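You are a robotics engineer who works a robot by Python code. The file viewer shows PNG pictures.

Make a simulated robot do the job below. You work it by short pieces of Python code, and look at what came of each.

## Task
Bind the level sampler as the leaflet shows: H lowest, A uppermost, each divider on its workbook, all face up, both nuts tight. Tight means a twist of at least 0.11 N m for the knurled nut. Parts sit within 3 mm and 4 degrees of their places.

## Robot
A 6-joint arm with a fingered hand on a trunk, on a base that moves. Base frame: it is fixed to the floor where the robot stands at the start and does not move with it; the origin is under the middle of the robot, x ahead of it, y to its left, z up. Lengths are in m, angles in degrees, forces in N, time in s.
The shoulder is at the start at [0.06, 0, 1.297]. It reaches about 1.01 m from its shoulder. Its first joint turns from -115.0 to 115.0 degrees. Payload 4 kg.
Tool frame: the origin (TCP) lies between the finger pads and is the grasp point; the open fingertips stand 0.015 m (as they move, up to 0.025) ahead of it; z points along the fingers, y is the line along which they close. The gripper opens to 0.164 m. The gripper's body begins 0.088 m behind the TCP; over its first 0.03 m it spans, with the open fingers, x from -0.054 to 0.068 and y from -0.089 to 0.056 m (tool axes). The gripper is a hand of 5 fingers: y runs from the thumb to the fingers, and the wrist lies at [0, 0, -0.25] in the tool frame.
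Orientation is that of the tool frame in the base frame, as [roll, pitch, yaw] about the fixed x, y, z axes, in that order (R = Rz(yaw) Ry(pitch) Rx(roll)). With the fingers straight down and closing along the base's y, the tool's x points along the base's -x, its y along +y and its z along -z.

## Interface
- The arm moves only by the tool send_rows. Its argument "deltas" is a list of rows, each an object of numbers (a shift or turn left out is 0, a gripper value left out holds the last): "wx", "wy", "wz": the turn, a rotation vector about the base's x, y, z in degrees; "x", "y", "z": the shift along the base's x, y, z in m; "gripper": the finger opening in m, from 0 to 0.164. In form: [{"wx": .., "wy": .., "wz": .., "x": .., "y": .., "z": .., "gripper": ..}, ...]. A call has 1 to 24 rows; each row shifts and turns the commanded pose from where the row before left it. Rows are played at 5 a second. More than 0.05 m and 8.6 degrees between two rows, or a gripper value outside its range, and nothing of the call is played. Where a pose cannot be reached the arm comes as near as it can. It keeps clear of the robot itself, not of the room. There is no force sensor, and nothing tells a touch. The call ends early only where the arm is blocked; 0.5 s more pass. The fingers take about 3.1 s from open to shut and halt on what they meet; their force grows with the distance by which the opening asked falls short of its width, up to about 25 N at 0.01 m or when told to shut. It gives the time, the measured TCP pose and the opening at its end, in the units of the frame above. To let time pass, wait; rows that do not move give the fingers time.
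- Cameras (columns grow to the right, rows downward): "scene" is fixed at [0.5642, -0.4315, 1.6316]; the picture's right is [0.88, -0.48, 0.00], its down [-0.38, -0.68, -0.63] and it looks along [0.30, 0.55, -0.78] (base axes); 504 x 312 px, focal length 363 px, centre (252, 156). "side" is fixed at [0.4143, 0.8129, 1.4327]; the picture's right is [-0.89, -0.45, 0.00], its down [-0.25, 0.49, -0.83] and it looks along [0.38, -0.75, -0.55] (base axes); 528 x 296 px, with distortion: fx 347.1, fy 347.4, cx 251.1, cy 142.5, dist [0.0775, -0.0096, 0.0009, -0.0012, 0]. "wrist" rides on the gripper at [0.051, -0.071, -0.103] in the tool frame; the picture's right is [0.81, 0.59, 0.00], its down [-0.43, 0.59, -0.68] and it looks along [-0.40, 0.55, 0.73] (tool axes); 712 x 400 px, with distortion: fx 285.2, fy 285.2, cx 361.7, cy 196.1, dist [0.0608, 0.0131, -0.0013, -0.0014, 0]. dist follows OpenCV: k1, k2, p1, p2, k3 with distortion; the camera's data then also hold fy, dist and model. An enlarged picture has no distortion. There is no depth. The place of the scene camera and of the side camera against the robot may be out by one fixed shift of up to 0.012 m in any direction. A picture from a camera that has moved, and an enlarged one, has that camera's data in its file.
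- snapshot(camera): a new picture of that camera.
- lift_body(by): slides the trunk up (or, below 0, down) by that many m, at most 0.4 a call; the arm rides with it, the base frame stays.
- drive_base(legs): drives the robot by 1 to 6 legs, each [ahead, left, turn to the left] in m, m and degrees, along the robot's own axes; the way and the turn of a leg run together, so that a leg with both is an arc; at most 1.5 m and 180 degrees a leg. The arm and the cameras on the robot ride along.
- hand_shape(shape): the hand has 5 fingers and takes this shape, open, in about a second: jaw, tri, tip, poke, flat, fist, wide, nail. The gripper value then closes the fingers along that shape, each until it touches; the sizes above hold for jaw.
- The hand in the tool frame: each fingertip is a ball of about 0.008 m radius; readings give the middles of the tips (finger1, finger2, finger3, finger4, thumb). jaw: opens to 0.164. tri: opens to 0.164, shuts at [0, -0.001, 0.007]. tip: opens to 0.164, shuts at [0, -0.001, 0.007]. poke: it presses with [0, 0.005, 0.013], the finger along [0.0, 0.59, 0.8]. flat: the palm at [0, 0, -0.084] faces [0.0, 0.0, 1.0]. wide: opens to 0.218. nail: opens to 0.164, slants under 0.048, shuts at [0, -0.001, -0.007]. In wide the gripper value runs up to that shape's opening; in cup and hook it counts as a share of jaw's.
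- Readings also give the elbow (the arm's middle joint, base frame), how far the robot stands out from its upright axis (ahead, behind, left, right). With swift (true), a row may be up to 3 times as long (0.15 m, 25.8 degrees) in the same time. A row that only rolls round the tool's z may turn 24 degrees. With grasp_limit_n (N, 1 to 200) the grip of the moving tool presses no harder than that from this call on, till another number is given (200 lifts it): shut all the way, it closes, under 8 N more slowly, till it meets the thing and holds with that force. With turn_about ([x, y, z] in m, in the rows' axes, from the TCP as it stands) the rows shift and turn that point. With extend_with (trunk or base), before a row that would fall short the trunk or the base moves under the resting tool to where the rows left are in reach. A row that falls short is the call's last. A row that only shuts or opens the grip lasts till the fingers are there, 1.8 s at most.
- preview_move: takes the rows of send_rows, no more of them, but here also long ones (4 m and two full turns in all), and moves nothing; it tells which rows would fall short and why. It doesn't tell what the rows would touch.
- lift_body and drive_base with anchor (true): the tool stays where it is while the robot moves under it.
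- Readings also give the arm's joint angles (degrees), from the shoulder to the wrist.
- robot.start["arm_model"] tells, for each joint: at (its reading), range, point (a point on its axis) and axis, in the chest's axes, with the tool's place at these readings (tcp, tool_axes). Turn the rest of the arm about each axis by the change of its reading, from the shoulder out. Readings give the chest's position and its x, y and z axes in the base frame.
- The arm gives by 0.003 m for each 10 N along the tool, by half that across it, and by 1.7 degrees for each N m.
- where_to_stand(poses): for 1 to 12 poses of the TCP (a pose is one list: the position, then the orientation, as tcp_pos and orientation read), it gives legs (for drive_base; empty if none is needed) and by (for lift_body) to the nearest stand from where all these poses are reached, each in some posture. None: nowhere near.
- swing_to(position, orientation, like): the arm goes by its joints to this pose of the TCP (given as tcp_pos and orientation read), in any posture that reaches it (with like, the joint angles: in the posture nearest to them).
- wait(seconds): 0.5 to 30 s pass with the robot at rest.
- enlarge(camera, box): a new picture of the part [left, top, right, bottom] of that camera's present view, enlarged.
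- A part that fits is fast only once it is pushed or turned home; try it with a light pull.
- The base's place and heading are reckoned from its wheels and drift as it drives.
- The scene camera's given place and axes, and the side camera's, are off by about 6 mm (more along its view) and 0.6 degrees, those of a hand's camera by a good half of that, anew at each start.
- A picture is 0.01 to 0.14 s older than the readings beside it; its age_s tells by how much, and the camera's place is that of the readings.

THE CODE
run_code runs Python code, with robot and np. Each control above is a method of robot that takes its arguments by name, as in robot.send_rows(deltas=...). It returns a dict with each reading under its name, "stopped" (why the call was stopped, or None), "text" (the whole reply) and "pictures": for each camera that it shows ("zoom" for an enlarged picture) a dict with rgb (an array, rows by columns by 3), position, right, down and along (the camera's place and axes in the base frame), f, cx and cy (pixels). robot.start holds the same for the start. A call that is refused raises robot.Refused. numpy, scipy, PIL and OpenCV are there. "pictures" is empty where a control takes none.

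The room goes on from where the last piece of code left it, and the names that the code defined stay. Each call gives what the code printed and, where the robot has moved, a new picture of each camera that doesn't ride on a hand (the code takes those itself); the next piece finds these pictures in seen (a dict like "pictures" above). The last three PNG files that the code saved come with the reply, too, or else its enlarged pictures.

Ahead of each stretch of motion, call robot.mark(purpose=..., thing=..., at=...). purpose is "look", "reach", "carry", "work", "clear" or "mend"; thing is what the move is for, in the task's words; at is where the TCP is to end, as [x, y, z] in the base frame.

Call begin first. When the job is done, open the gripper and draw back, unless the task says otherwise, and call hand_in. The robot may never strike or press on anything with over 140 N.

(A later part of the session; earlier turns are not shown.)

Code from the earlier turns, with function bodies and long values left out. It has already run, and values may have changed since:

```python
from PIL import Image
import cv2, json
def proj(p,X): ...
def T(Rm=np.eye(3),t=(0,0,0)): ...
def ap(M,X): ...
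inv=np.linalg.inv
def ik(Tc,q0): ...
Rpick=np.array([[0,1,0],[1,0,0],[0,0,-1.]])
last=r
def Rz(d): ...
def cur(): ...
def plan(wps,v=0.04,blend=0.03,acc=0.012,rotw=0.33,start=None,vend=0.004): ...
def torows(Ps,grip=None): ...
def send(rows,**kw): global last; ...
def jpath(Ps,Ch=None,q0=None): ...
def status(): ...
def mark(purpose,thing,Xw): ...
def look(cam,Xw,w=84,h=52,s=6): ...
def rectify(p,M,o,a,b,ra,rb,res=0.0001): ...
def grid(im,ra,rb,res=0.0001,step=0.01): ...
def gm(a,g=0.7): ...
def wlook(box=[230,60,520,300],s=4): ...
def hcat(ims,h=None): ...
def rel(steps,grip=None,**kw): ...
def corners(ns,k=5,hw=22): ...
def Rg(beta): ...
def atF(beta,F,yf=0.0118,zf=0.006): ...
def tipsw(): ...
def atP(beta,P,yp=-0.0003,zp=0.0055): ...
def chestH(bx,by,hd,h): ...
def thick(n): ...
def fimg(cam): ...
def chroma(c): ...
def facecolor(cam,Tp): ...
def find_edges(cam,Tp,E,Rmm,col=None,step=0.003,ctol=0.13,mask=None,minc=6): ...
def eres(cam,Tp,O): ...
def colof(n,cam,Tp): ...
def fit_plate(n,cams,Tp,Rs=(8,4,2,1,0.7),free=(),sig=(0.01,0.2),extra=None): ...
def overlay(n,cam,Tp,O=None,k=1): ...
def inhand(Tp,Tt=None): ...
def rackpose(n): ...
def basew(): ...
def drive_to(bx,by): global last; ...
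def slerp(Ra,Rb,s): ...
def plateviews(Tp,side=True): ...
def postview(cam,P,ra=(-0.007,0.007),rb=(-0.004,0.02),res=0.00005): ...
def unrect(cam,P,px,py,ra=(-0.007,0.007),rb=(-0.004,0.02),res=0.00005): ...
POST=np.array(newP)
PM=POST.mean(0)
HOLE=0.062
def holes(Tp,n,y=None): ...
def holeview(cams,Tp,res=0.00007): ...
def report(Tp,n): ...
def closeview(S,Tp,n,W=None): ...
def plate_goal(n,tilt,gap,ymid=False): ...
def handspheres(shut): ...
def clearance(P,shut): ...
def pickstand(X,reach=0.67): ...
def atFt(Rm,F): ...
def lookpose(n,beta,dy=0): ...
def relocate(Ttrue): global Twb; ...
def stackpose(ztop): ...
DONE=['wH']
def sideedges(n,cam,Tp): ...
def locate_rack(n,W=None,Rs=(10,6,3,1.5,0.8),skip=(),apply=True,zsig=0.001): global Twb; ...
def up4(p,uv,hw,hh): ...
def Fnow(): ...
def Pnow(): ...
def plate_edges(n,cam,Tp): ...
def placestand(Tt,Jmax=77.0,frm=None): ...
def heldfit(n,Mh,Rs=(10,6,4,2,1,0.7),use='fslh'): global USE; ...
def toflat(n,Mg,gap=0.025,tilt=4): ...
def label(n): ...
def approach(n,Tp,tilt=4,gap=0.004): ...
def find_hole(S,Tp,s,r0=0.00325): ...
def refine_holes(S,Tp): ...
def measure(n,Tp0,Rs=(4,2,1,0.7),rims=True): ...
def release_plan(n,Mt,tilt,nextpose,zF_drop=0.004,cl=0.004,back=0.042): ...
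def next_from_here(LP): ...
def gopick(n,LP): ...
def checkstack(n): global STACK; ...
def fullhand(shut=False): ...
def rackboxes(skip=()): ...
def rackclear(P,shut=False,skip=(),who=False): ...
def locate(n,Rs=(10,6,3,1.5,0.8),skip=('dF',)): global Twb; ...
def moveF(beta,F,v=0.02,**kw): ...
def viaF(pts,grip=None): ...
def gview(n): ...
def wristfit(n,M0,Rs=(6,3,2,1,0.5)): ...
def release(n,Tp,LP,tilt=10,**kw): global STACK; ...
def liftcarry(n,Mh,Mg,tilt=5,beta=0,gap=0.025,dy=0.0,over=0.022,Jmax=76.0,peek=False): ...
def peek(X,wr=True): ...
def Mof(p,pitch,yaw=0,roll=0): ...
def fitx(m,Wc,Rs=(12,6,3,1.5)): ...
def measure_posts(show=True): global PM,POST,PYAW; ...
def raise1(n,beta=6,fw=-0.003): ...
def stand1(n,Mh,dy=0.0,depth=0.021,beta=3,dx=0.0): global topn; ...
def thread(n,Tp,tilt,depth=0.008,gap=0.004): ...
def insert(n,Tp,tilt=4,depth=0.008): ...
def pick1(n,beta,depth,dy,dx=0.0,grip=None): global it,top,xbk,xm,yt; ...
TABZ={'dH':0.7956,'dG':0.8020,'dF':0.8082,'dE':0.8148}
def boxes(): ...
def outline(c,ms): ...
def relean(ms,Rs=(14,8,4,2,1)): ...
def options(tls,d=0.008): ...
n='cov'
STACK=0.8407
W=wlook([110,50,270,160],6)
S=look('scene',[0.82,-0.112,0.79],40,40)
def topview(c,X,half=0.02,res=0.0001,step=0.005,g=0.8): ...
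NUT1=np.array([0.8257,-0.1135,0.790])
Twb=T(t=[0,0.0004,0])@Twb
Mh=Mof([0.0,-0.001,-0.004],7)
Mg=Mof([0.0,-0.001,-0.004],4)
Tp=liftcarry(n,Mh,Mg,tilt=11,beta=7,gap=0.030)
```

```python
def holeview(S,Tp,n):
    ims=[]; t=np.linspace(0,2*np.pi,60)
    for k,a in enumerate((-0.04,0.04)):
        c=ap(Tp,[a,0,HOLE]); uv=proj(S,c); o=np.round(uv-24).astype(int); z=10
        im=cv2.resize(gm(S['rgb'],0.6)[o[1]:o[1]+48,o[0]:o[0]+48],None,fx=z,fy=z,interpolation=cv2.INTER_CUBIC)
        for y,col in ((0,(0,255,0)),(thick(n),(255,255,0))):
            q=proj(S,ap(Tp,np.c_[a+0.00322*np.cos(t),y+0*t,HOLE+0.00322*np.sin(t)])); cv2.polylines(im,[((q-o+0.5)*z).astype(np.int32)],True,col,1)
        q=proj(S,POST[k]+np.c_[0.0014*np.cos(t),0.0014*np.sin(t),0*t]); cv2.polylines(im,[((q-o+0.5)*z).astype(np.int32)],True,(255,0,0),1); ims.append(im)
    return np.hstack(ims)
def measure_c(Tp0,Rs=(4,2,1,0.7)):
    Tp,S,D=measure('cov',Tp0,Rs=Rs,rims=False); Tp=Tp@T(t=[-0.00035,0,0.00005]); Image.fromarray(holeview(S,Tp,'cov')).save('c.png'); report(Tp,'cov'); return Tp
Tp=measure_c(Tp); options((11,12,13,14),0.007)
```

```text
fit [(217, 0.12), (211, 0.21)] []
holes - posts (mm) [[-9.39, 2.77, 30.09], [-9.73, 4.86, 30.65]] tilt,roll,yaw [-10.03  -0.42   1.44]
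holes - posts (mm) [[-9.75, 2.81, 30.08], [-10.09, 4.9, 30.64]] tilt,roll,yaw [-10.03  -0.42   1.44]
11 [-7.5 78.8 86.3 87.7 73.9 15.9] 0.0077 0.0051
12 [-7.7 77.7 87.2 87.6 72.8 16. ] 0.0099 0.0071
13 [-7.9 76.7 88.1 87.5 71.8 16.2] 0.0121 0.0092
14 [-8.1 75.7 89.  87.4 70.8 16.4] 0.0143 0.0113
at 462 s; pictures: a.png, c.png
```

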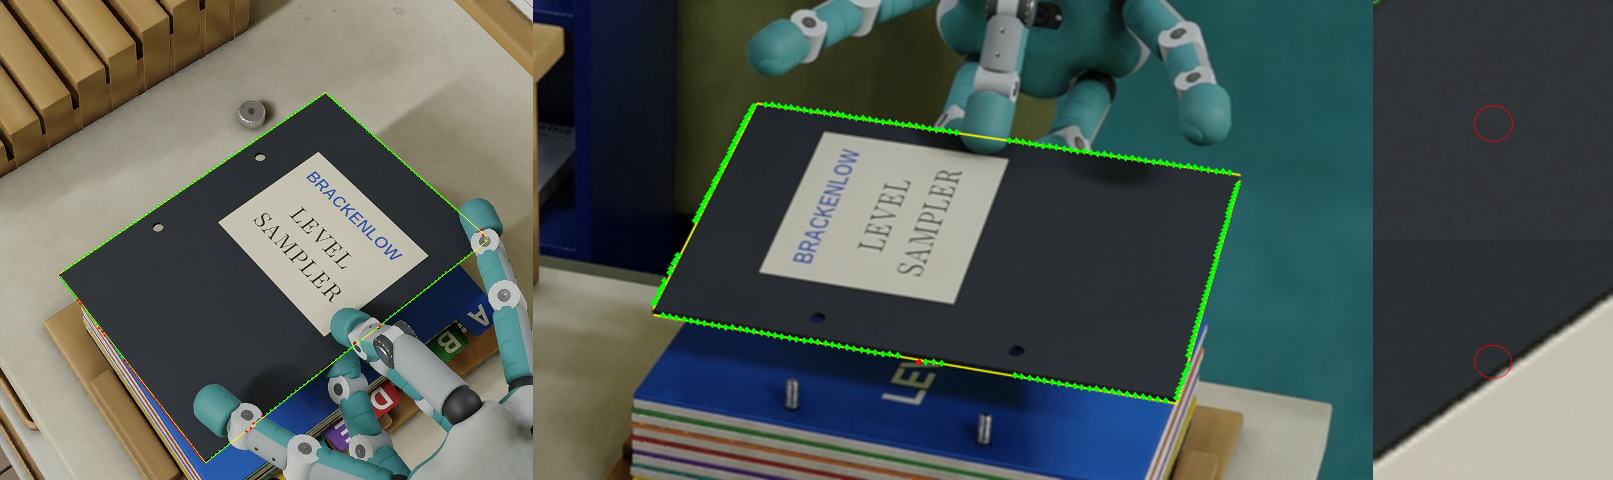

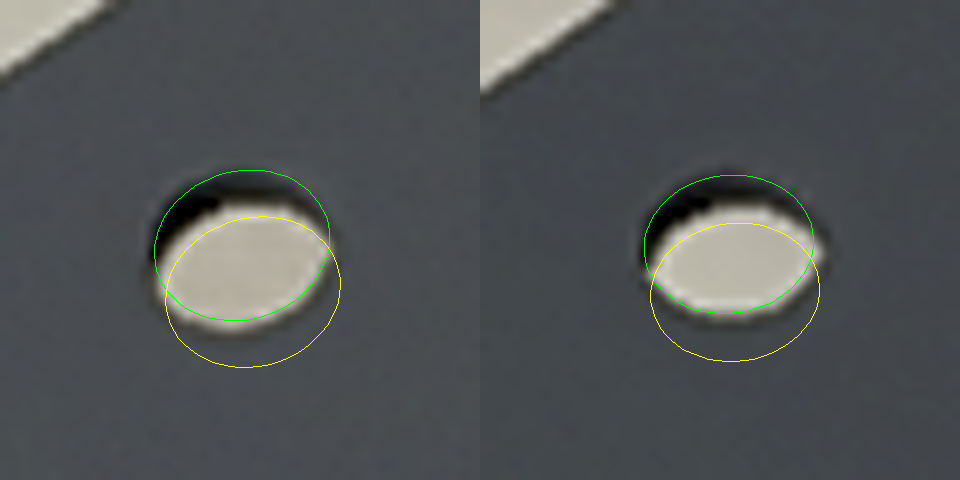

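```python
Mt=inv(cur())@Tp; G=plate_goal(n,11.5,0.005)@inv(Mt); Ps=plan([G],v=0.015,vend=0.003); print(jpath(Ps)[1:3],clearance(G,True))
mark('carry',label(n),G[:3,3]); send(torows(Ps)); status(); Tp=measure_c(cur()@Mt)
```

```text
(np.float64(1.5912548476173054e-08), np.float64(5.875298066735354)) 0.01991941749756321
t 463.1 tcp(w) [ 0.7484 -0.3285  0.8904] open 0.0006 J [-7.6, 76.1, 0.0, 88.7, 87.3, 73.4, 16.3] chest z 1.2965 stopped None
fit [(169, 0.26), (220, 0.14)] []
holes - posts (mm) [[0.22, -0.99, 5.79], [-0.09, -0.77, 5.85]] tilt,roll,yaw [-10.82   0.06   0.14]
holes - posts (mm) [[-0.13, -0.95, 5.78], [-0.44, -0.72, 5.84]] tilt,roll,yaw [-10.82   0.06   0.14]
at 463 s; pictures: scene, side, a.png, c.png
```

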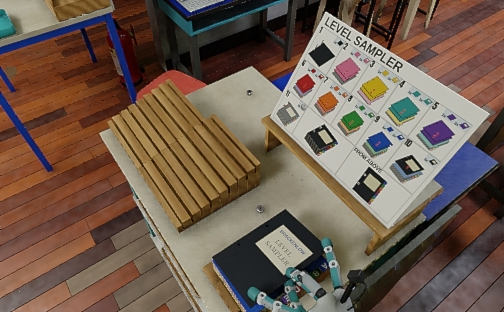

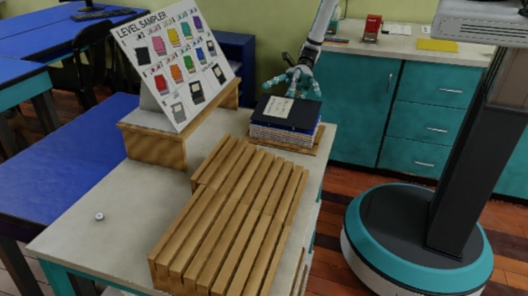

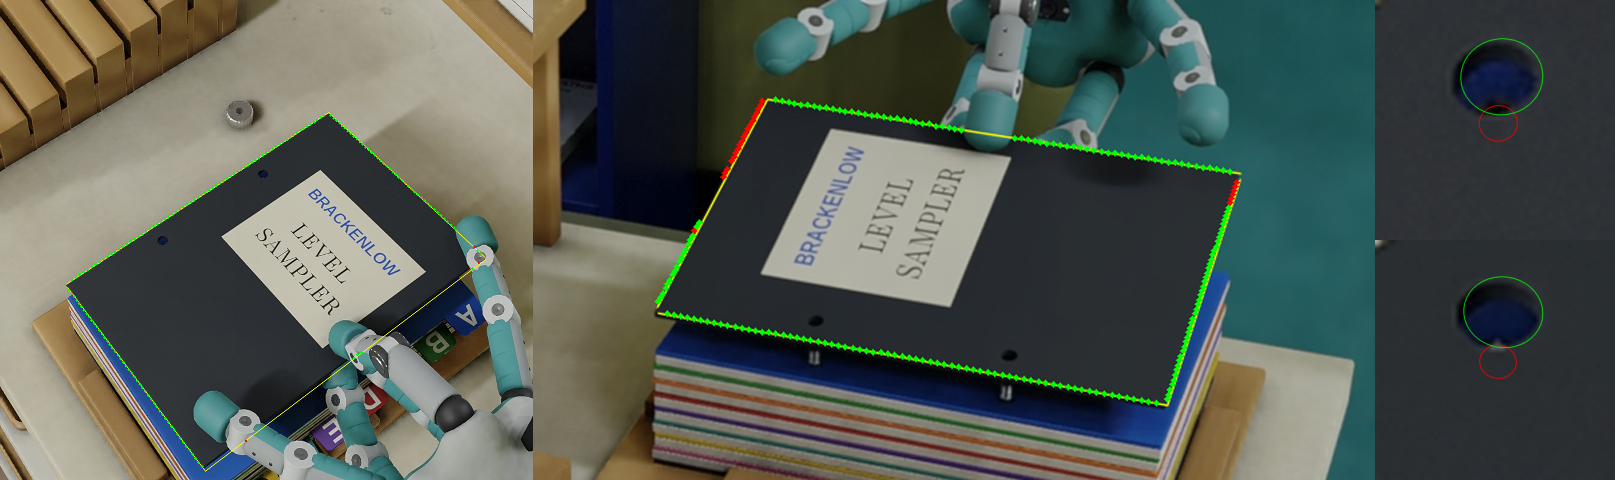

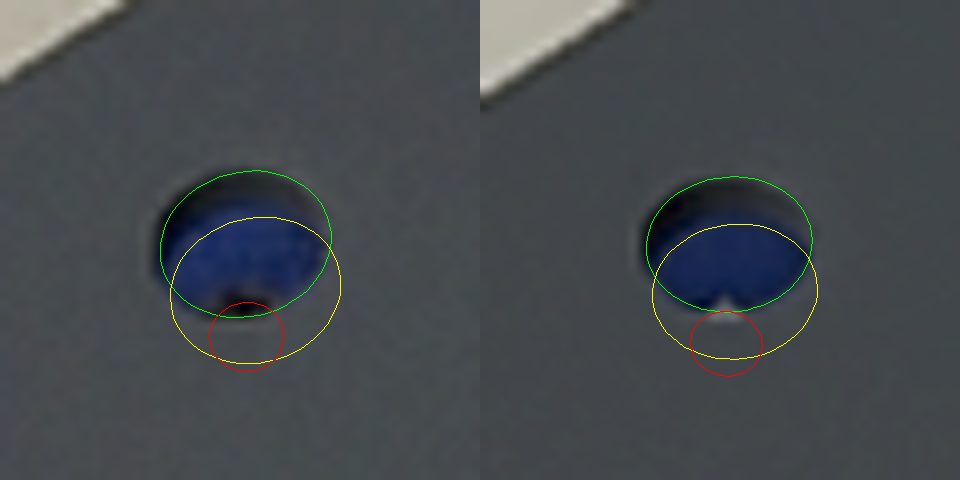

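```python
Tp=Tp@T(t=[-0.0002,0,0]); Tp=insert(n,Tp,tilt=11.5,depth=0.008)
```

```text
clear 0.0089
t 465.6 tcp(w) [ 0.7481 -0.3281  0.8787] open 0.001 J [-7.7, 77.6, 0.0, 87.4, 87.5, 72.9, 15.7] chest z 1.2965 stopped None
fit [(173, 0.31), (217, 0.13)] []
holes - posts (mm) [[0.26, -0.6, -4.33], [-0.06, -0.06, -3.6]] tilt,roll,yaw [-10.03  -0.45   0.33]
at 466 s; pictures: scene, side, a.png
```

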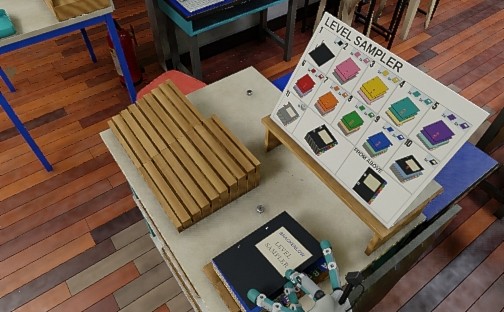

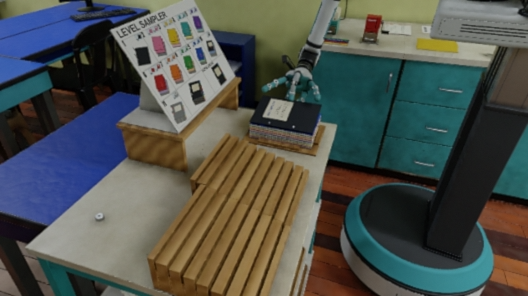

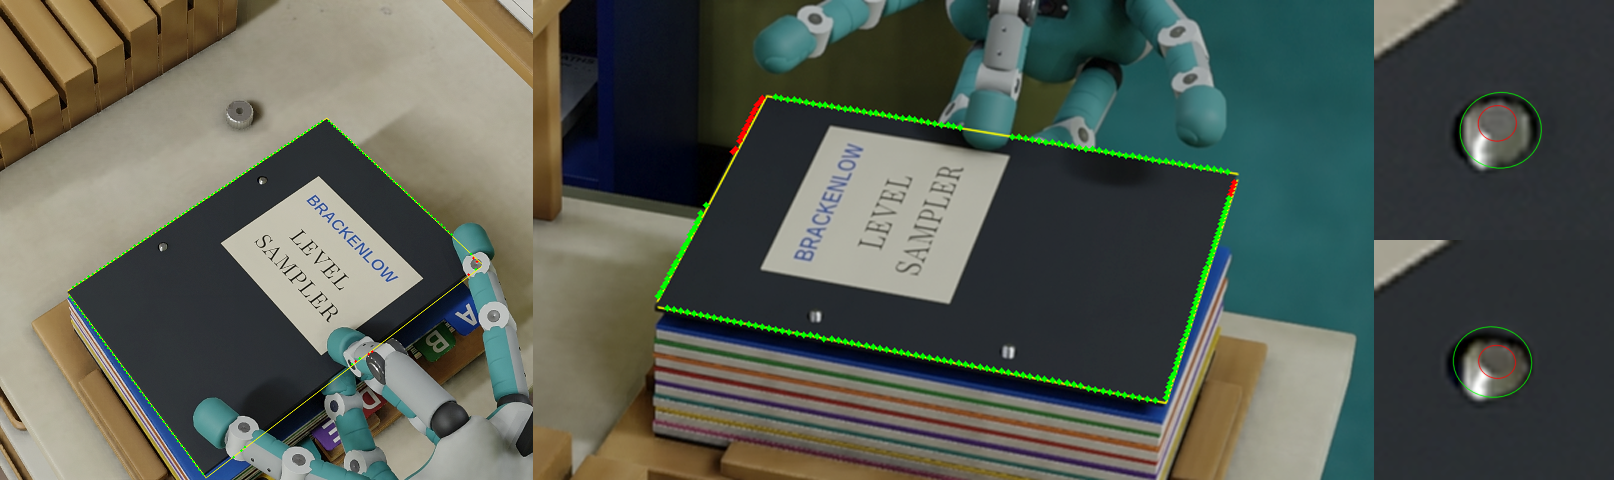

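```python
am=robot.start['arm_model']; print(am); print({k:v for k,v in last.items() if k not in('text','pictures')})
S=look('scene',[1.074,0.283,0.79],30,30); D=look('side',[1.074,0.283,0.79],30,30)
L=robot.enlarge(camera='scene',box=[270,85,350,150])['pictures']['zoom']['rgb']
Image.fromarray(hcat([topview(S,[1.074,0.283,0.79]),topview(D,[1.074,0.283,0.79]),L],600)).save('a.png')
```

```text
{'at': [-0.94, 19.64, 0.0, 117.74, -0.01, 42.6, -89.06], 'range': [[-112.0, 112.0], [-18.0, 155.0], [0.0, 0.0], [2.0, 147.0], [-164.0, 164.0], [-81.0, 81.0], [-172.0, 172.0]], 'point': [[0.0585, -0.0011, -0.0996], [0.0583, -0.0011, 0.0004], [0.0938, -0.0006, 0.1001], [0.2132, 0.0011, 0.3197], [0.3295, 0.0031, 0.2511], [0.5159, 0.0063, 0.0491], [0.516, 0.0064, -0.0209]], 'axis': [[0.0013, 0.0009, -1.0], [-0.0164, 0.9999, 0.0009], [0.0, 0.0, 0.0], [-0.0164, 0.9999, 0.0009], [0.678, 0.0118, -0.735], [-0.0165, 0.9999, 0.0008], [0.0015, 0.0008, -1.0]], 'slides': [False, False, False, False, False, False, False], 'tcp': [0.5163, 0.0065, -0.201], 'tool_axes': [[-1.0, -0.0001, -0.0015], [-0.0001, 1.0, 0.0008], [0.0015, 0.0008, -1.0]]}
{'stopped': None, 'time_s': 465.6, 'tcp_pos': [0.779, -0.2589, 0.8787], 'orientation': [-107.2, 0.0, 3.2], 'opening': 0.001, 'shape': 'tri', 'fingertips': [[0.0927, -0.0296, 0.0039], [0.0047, 0.006, 0.0081], [-0.0048, 0.0057, 0.0074], [-0.0891, -0.0294, 0.0054], [-0.0003, -0.0058, 0.0057]], 'joint angles': [-7.7, 77.6, 0.0, 87.4, 87.5, 72.9, 15.7], 'elbow': [0.6471, -0.5106, 1.3354], "joints allow a turn about the tool's z of": [150.0, -180.0], 'trunk travel left (down, up)': [-0.825, 0.165], 'robot x, y, heading': [0.2397, -0.5405, -2.1], 'stands out': [0.633, 0.334, 0.338, 0.315], 'chest position': [0.2402, -0.5396, 1.2965], 'chest axes': [[0.9991, -0.0419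, -0.0019], [0.0419, 0.9991, -0.001], [0.002, 0.0009, 1.0]]}
at 466 s; pictures: none, as the robot has not moved
```

View /workdir/runs/start0/a.png

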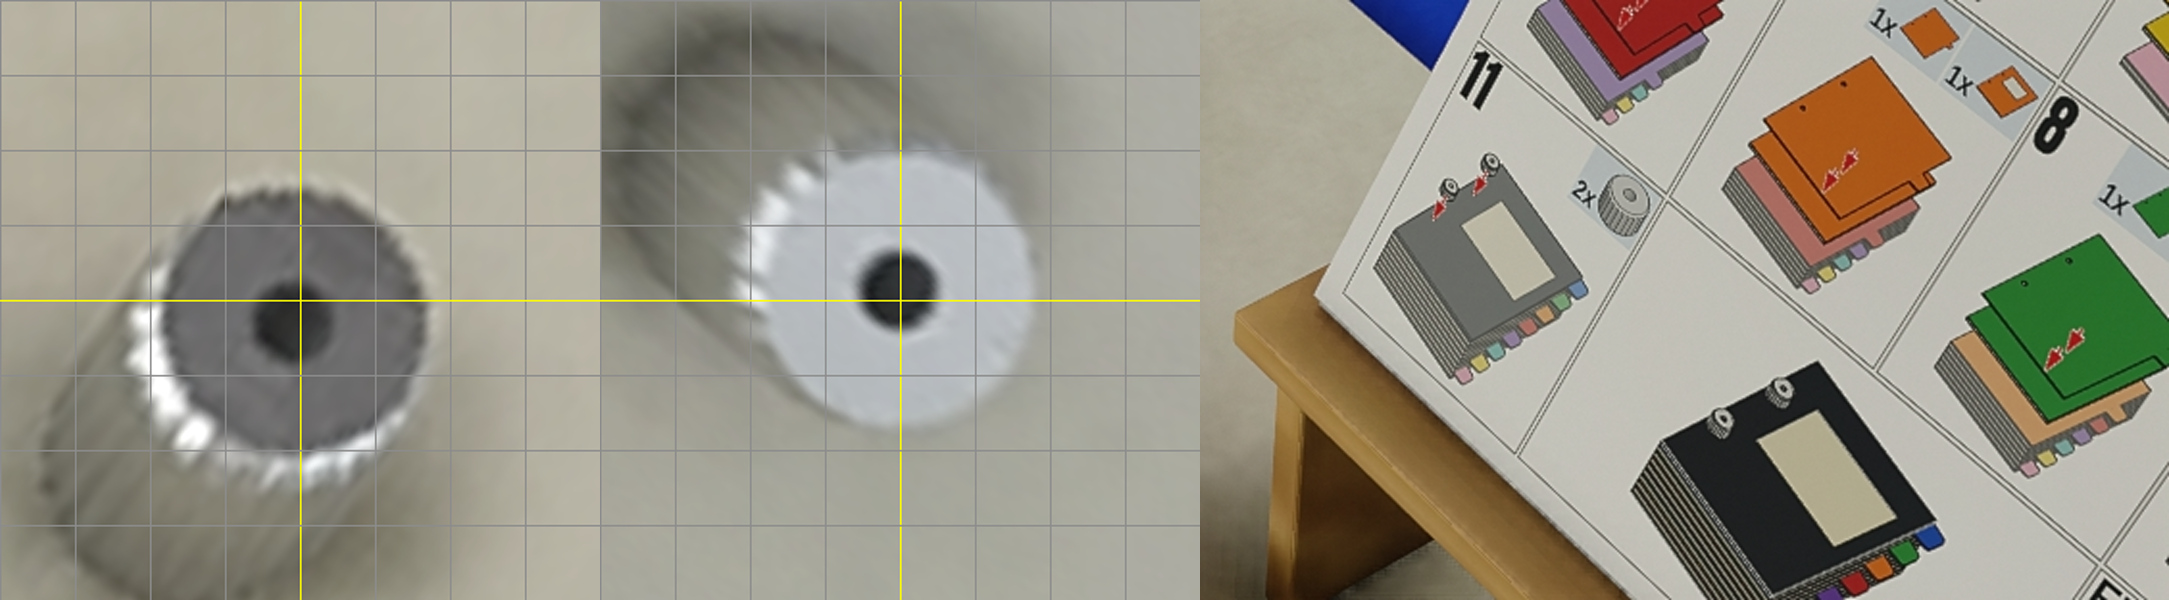

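```python
NUT2=np.array([1.0745,0.2827,0.790])
LP=T(Rz(18)@Rpick,[NUT1[0],NUT1[1],0.96]); stand=np.array([0.19,-0.25])
NP=LP.copy(); NP[:2,3]+=basew()[:2,3]-stand
Mt=inv(cur())@Tp; PA,PB=release_plan(n,Mt,12.5,NP,cl=0.004)
Q,e,m,dq=jpath(PA+PB[1:]); rc=min(rackclear(p,False,(n,)) for p in PB); sh=LP[:2,3]-NP[:2,3]
rd=min(rackclear(T(t=[*(s*sh),0])@NP,False,(n,)) for s in np.linspace(0,1,30)); print(NP[:3,3],Q[-1].round(),'rack clear',round(rc,3),'on the drive',round(rd,3),'lowest clear',min(clearance(p,False) for p in PB))
print(np.round([p[:3,3] for p in PB],3))
for X in ([*NUT1[:2],0.796],[*POST[1,:2],0.86],[*POST[0,:2],0.86]): print(ik(inv(chestH(0.19,-0.25,-9.3,1.296))@T(Rz(18)@Rpick,X),Q[-1])[0].round())
```

```text
release: hole gap, tilt [-0.0094 11.    ] tcp [ 0.7473 -0.3276  0.8755] drop 0.012 rows 2 21 clear [0.0043 0.0058 0.0085 0.0196 0.0302 0.0408 0.0549] joints [0.   8.14 6.26]
[ 0.8231 -0.4277  0.96  ] [-21.  51.  88.  -0.  41.  -4.] rack clear 0.075 on the drive 0.079 lowest clear 0.0042617778725627595
[[ 0.747 -0.328  0.876]
 [ 0.747 -0.335  0.87 ]
 [ 0.747 -0.347  0.864]
 [ 0.747 -0.358  0.866]
 [ 0.747 -0.367  0.87 ]
 [ 0.747 -0.37   0.884]
 [ 0.747 -0.374  0.901]
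 [ 0.747 -0.378  0.918]
 [ 0.748 -0.381  0.932]
 [ 0.755 -0.385  0.935]
 [ 0.761 -0.389  0.937]
 [ 0.768 -0.394  0.94 ]
 [ 0.775 -0.398  0.942]
 [ 0.781 -0.402  0.945]
 [ 0.788 -0.406  0.947]
 [ 0.794 -0.41   0.949]
 [ 0.801 -0.414  0.952]
 [ 0.807 -0.418  0.954]
 [ 0.814 -0.422  0.957]
 [ 0.819 -0.425  0.958]
 [ 0.822 -0.427  0.959]
 [ 0.823 -0.428  0.96 ]]
[-24.  72.  75.  -0.  32.  -4.]
[-16.  58.  95.  -0.  27. -11.]
[-18.  52. 111.  -0.  17. -10.]
at 466 s; pictures: none, as the robot has not moved
```

```python
mark('carry',label(n),PA[-1][:3,3]); send(torows(PA)+[dict(gripper=0.015)]); status(); assert not last['stopped']
mark('clear',label(n),PB[-1][:3,3]); send(torows(PB)); status(); DONE.append(n); STACK+=0.0025
NN='knurled nut'
mark('reach',NN,[NUT1[0],NUT1[1],0.797]); d=LP[:2,3]-cur()[:2,3]; drive_to(*(basew()[:2,3]+d)); status()
checkstack('cov')
```

```text
t 467.4 tcp(w) [ 0.7485 -0.3253  0.8755] open 0.0164 J [-8.0, 77.3, 0.0, 87.9, 87.9, 71.6, 15.9] chest z 1.2965 stopped None
t 472.1 tcp(w) [ 0.8254 -0.4258  0.9597] open 0.0154 J [-21.2, 50.9, 0.0, 87.8, 0.2, 41.1, -4.1] chest z 1.2967 stopped None
drive [-0.0369  0.3101] -> [ 0.1877 -0.2484] [0.2139, -0.2257, -2.4] None
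t 474.5 tcp(w) [ 0.8241 -0.1134  0.96  ] open 0.0154 J [-21.1, 50.8, 0.0, 87.8, 0.2, 41.2, -4.1] chest z 1.2968 stopped None
tip 0.67 [-0.1  -1.55  0.  ]; tip 0.59 [-3.    0.35  0.  ]; POSTS NOT FOUND
[ 0.7417 -0.195   0.8554] -0.03 0.0772
fit [(197, 0.3), (214, 0.19)] []
top of cov at 0.844 expected 0.8432
holes - posts (mm) [[0.06, -0.58, -13.63], [-0.26, -0.88, -13.55]] tilt,roll,yaw [ 0.67  0.05 -0.24]
at 475 s; pictures: scene, side, c.png
```

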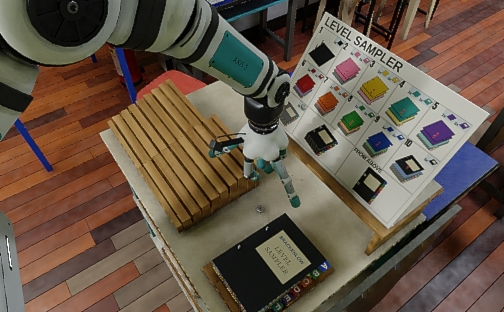

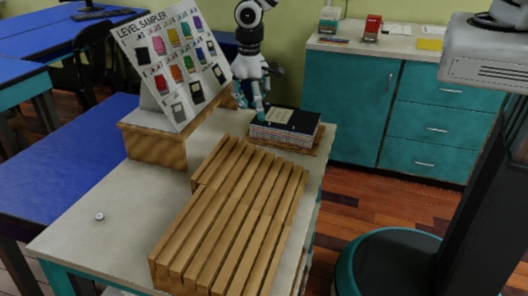

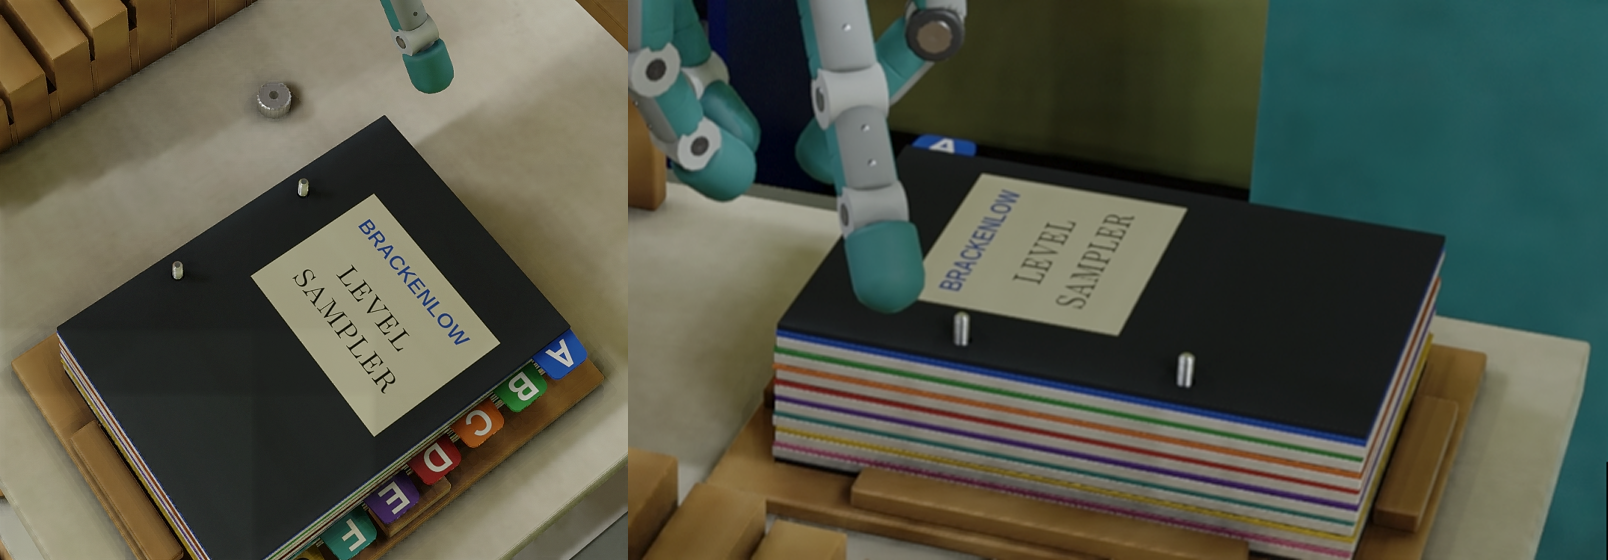

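```python
last=robot.hand_shape(shape='jaw'); status(); print(np.array(last['fingertips']))
W=wlook([150,60,560,330],4); S=look('scene',PM+[0.03,0.03,-0.02],84,84)
Image.fromarray(gm(W['rgb'],0.8)).resize((1230,810),Image.LANCZOS).save('b.png')
Image.fromarray(np.vstack([np.hstack([topview(c,X,0.015,0.0001*0.75) for X in (POST[0],POST[1],NUT1)]) for c in (W,S)])).save('a.png')
```

```text
t 475.4 tcp(w) [ 0.8234 -0.1114  0.9594] open 0.1551 J [-21.2, 50.9, 0.0, 87.8, 0.2, 41.2, -4.0] chest z 1.2966 stopped None
[[ 0.0838 -0.0271  0.0078]
 [ 0.052   0.0709  0.0069]
 [-0.0509  0.0705  0.0081]
 [-0.0862 -0.0282  0.0067]
 [ 0.0008 -0.0895  0.0074]]
at 476 s; pictures: scene, side, b.png, a.png
```

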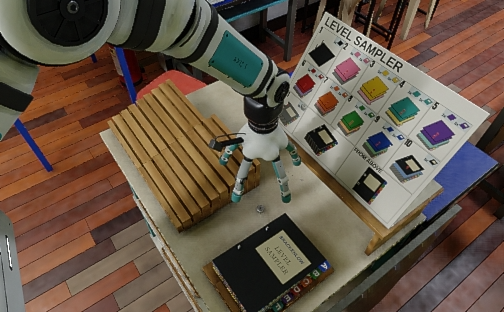

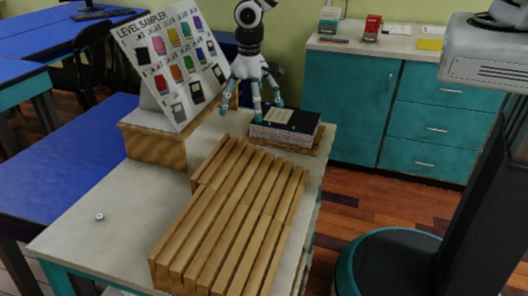

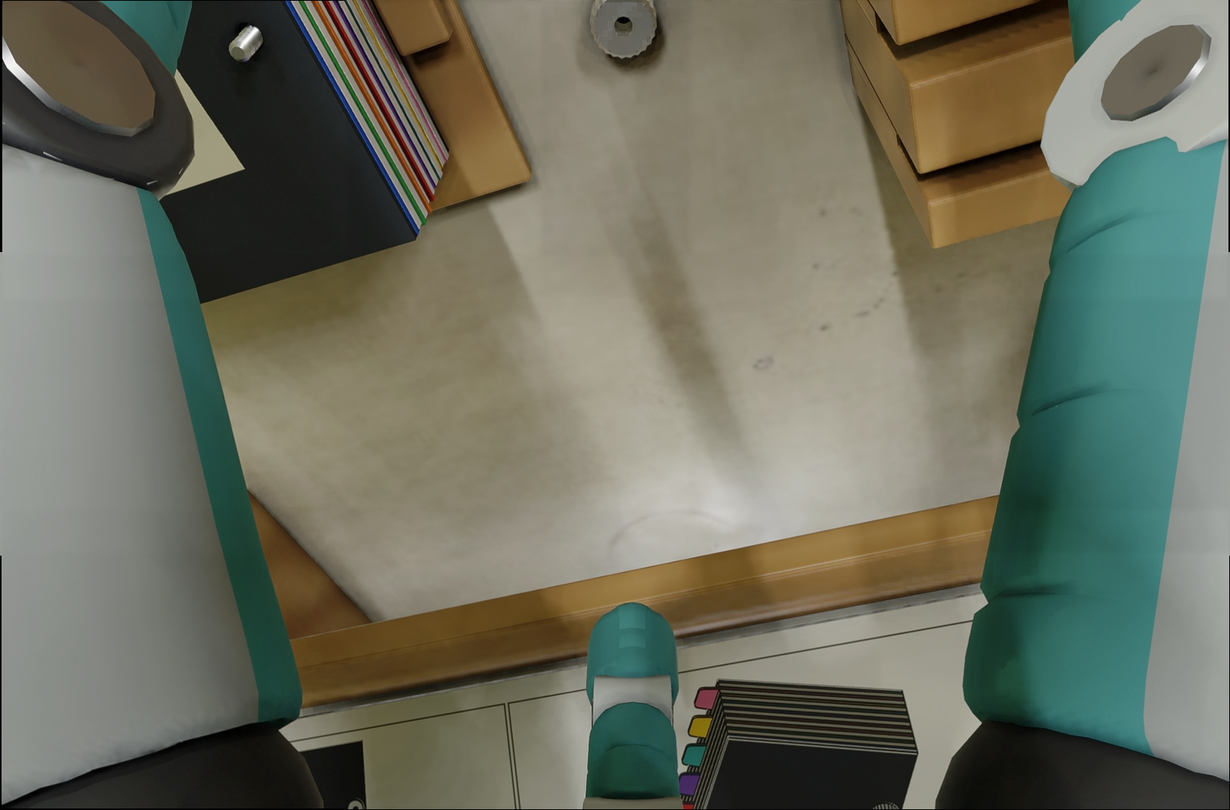

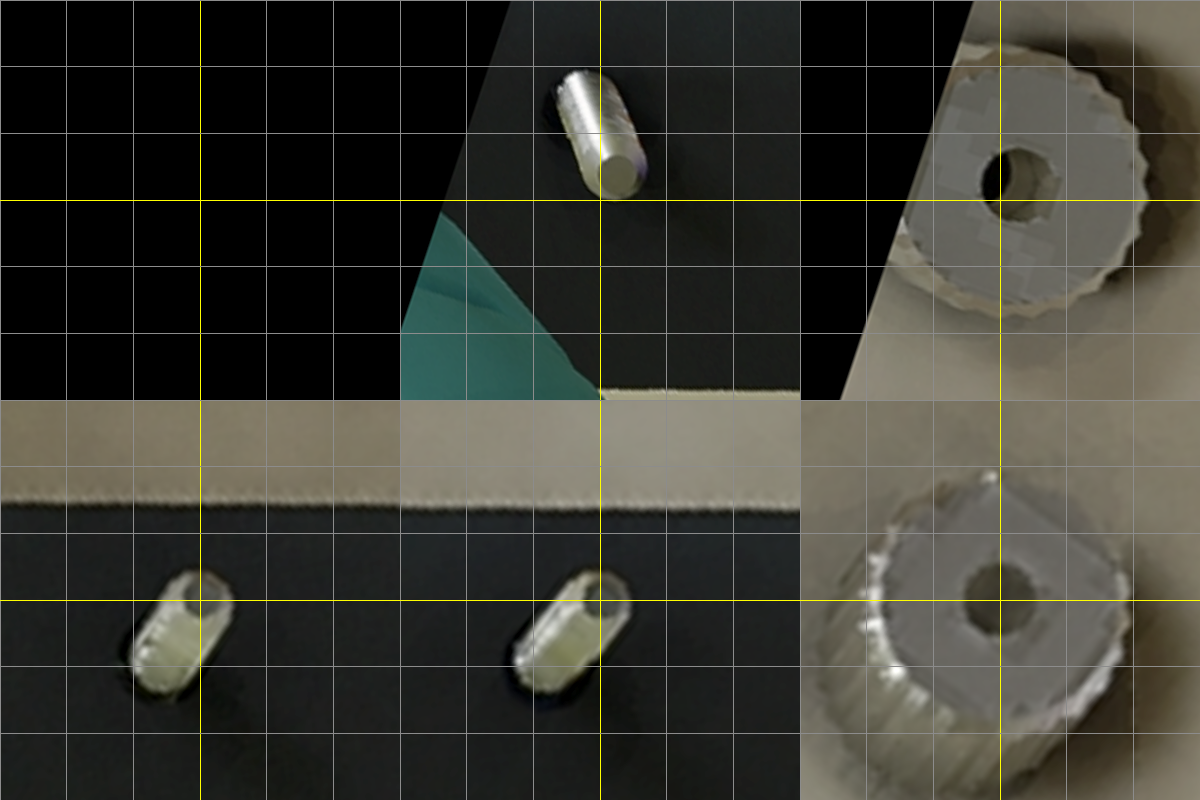

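```python
POST=POST+[0.0002,0.0002,0]; PM=POST.mean(0); Twb=T(t=[-0.0012,-0.0014,0])@Twb
RN=Rz(18)@Rpick; c=cur(); G=T(RN,[NUT1[0],NUT1[1],0.85])
u=np.array([0,0.02,0.06,0.11,0.17,0.24,0.32,0.41,0.52,0.65,0.79,0.92,1.0])
Ps=[T(slerp(c[:3,:3],RN,s),c[:3,3]+s*(G[:3,3]-c[:3,3])) for s in u]
send(torows(Ps,0.032)); status(); t=np.array(last['fingertips']); print(t, np.hypot(t[:,0],t[:,1]))
X=cur()[:3,3]; S=look('scene',X,90,100); D=look('side',X+[0,0,0.03],70,70); W=wlook([250,40,480,260],4)
Image.fromarray(hcat([gm(S['rgb'],0.8),gm(D['rgb'],0.8),gm(W['rgb'],0.8)],600)[:,:1990]).save('a.png')
```

```text
t 478.4 tcp(w) [ 0.8253 -0.1128  0.8508] open 0.032 J [-21.1, 64.7, 0.0, 80.7, 0.2, 34.6, -4.1] chest z 1.2966 stopped None
[[ 0.0215 -0.0073  0.0069]
 [ 0.0142  0.0185  0.0059]
 [-0.0131  0.0192  0.0059]
 [-0.0223 -0.0073  0.0073]
 [-0.0001 -0.026   0.0073]] [0.0227 0.0233 0.0232 0.0235 0.026 ]
at 478 s; pictures: scene, side, a.png
```

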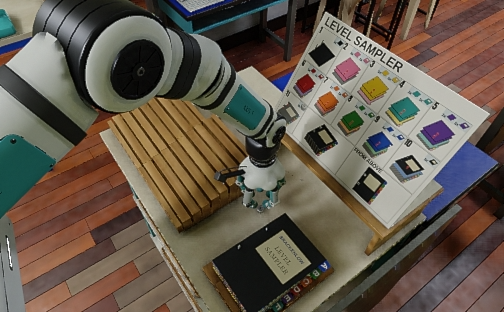

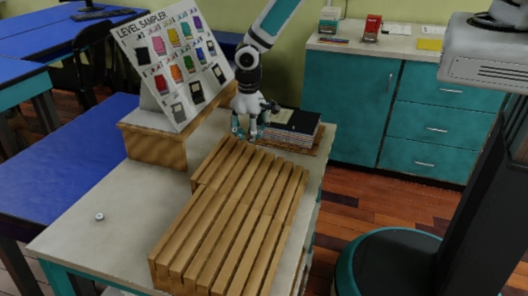

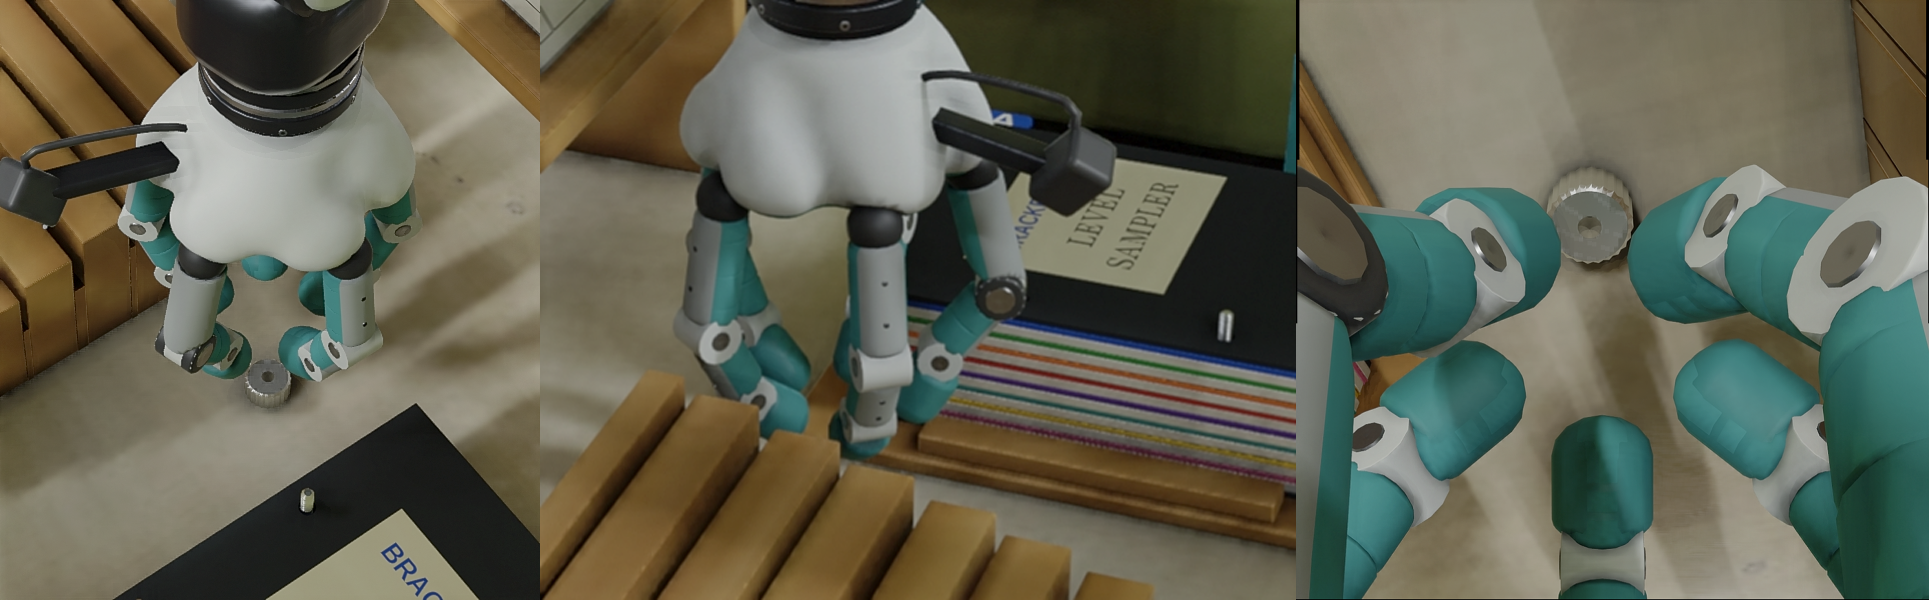

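```python
def circ(c,im,X,r,col=(255,255,0)):
    uv=proj(c,np.array(X)); d=(np.array(X)-c['position'])@c['along']; cv2.circle(im,tuple(int(round(a)) for a in uv),int(round(c['f']*r/d)),col,1)
ims=[]
for c in (S,D):
    im=gm(c['rgb'],0.8).copy()
    for k,a in enumerate((-18,54,126,198,270)):
        e=np.array([np.cos(np.radians(a)),np.sin(np.radians(a)),0])
        circ(c,im,ap(cur(),e*0.052+[0,0,-0.036]),0.0135); circ(c,im,ap(cur(),t[k]),0.010,(255,0,0))
    ims.append(im)
Image.fromarray(hcat(ims+[topview(W,NUT1,0.015,0.00005)],660)).save('a.png')
```

```text
at 478 s; pictures: none, as the robot has not moved
```

View /workdir/runs/start0/a.png

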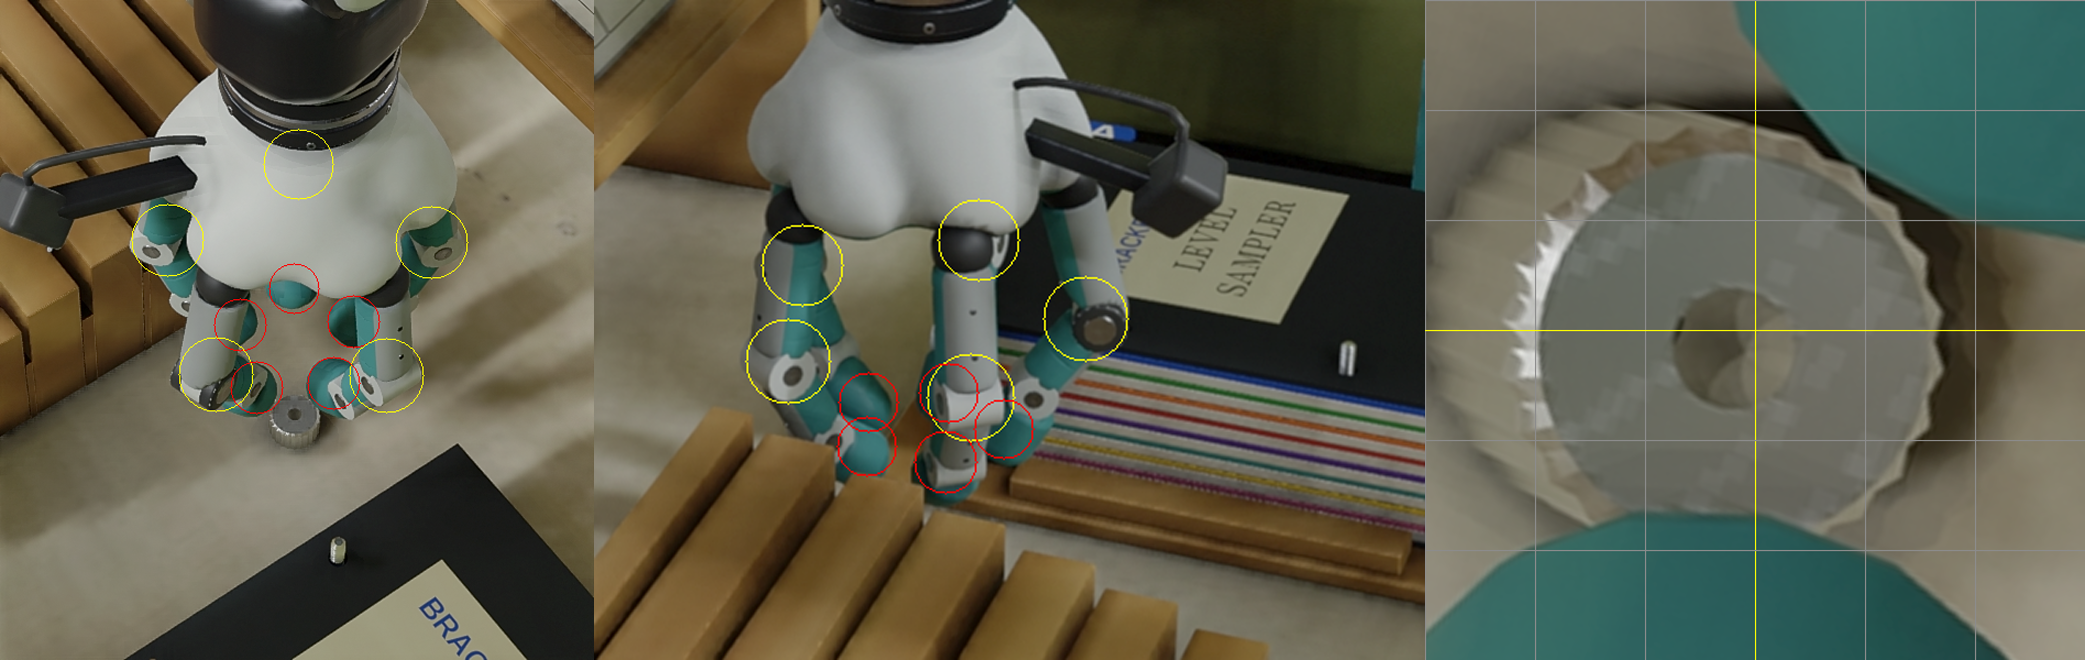

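```python
tg=NUT1+[-0.0007,-0.0006,0]
send(torows(plan([T(RN,[tg[0],tg[1],0.7965])],v=0.012,vend=0.002,acc=0.004))); status(); t=np.array(last['fingertips']); print(t)
def nutlook(X=None,Xw=None):
    global S,D,W
    X=cur()[:3,3] if X is None else X; S=look('scene',X,50,50); D=look('side',X,40,40); W=wlook([290,110,440,260],6)
    Image.fromarray(hcat([gm(S['rgb'],0.8),gm(D['rgb'],0.8),gm(W['rgb'],0.8)],620)[:,:1990]).save('a.png')
nutlook()
```

```text
t 480.2 tcp(w) [ 0.8276 -0.114   0.7963] open 0.0317 J [-21.0, 72.2, 0.0, 75.2, 0.1, 32.5, -4.7] chest z 1.2966 stopped None
[[ 0.0215 -0.0066  0.0058]
 [ 0.0138  0.0191  0.0057]
 [-0.0138  0.0183  0.0071]
 [-0.0225 -0.0076  0.0059]
 [ 0.0001 -0.0237  0.0072]]
at 480 s; pictures: scene, side, a.png
```

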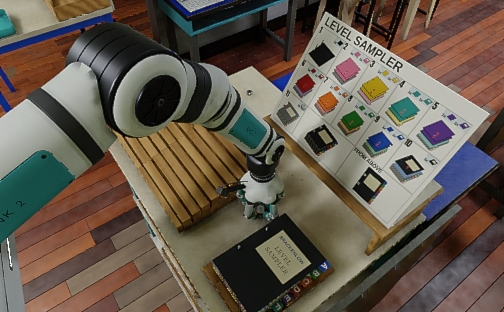

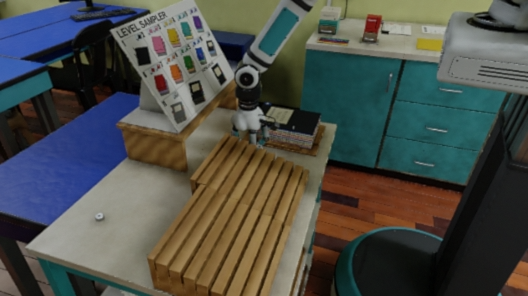

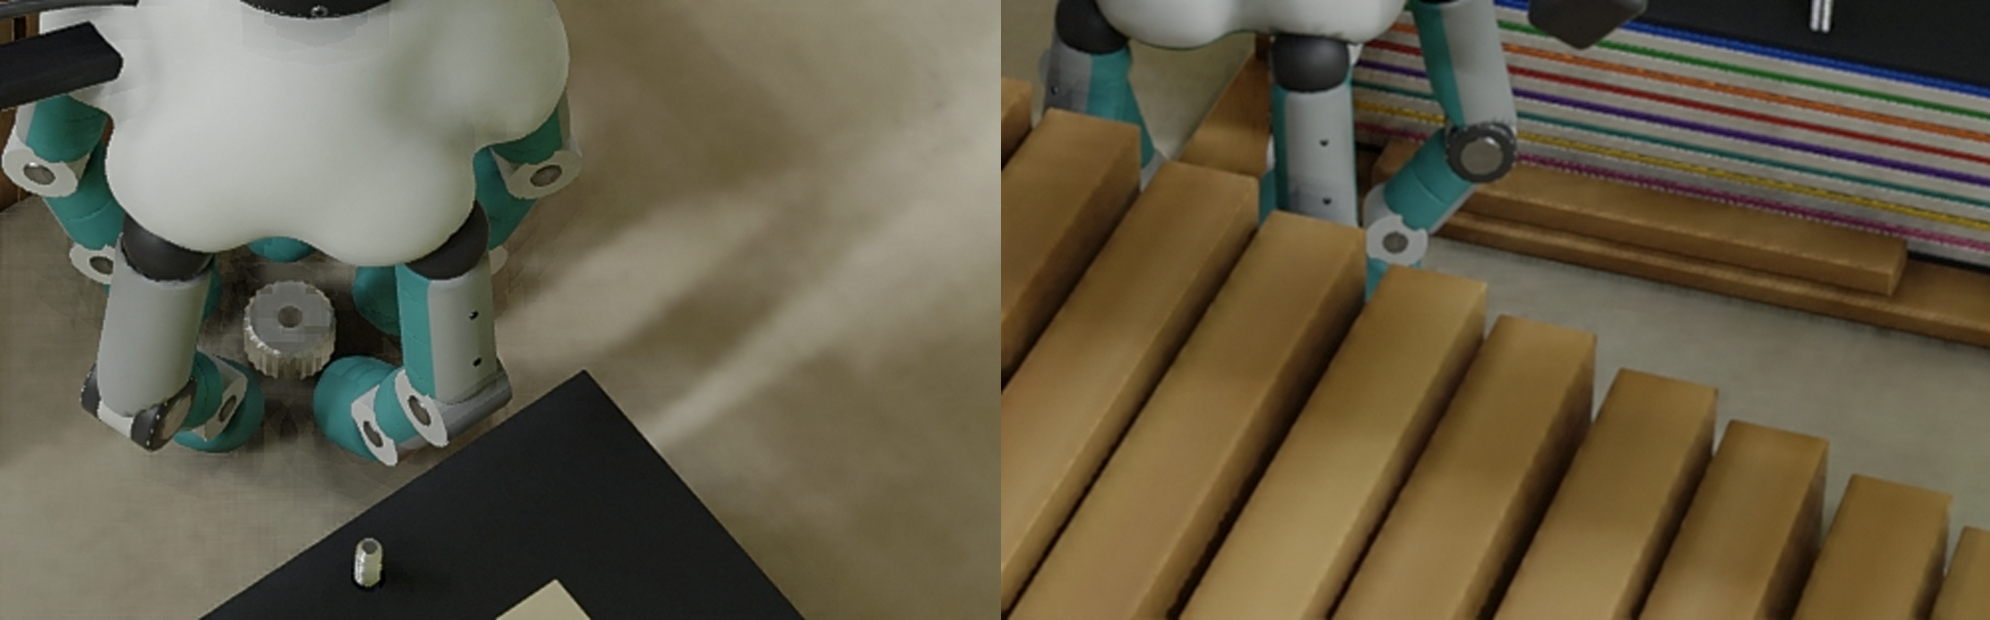

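```python
def toolview(W,z,half=0.02,res=0.00006,step=0.005):
    r=(-half,half); return grid(gm(rectify(W,cur(),[0,0,z],[1,0,0],[0,1,0],r,r,res),0.8),r,r,res,step)
def nutlook(X=None,z=0.006):
    global S,D,W
    X=cur()[:3,3] if X is None else X; S=look('scene',X,84,52); D=look('side',X,84,52); W=wlook([290,110,440,260],6)
    ims=[]
    for c,h in ((S,150),(D,130)):
        uv=proj(c,X).astype(int); im=gm(c['rgb'],0.8); ims.append(im[max(uv[1]-h,0):uv[1]+h,max(uv[0]-h,0):uv[0]+h])
    Image.fromarray(hcat(ims+[toolview(W,z)],620)[:,:1990]).save('a.png')
nutlook(z=cur()[2,3]-0.79); Image.fromarray(gm(W['rgb'],0.8)).save('b.png')
```

```text
at 480 s; pictures: a.png, b.png
```

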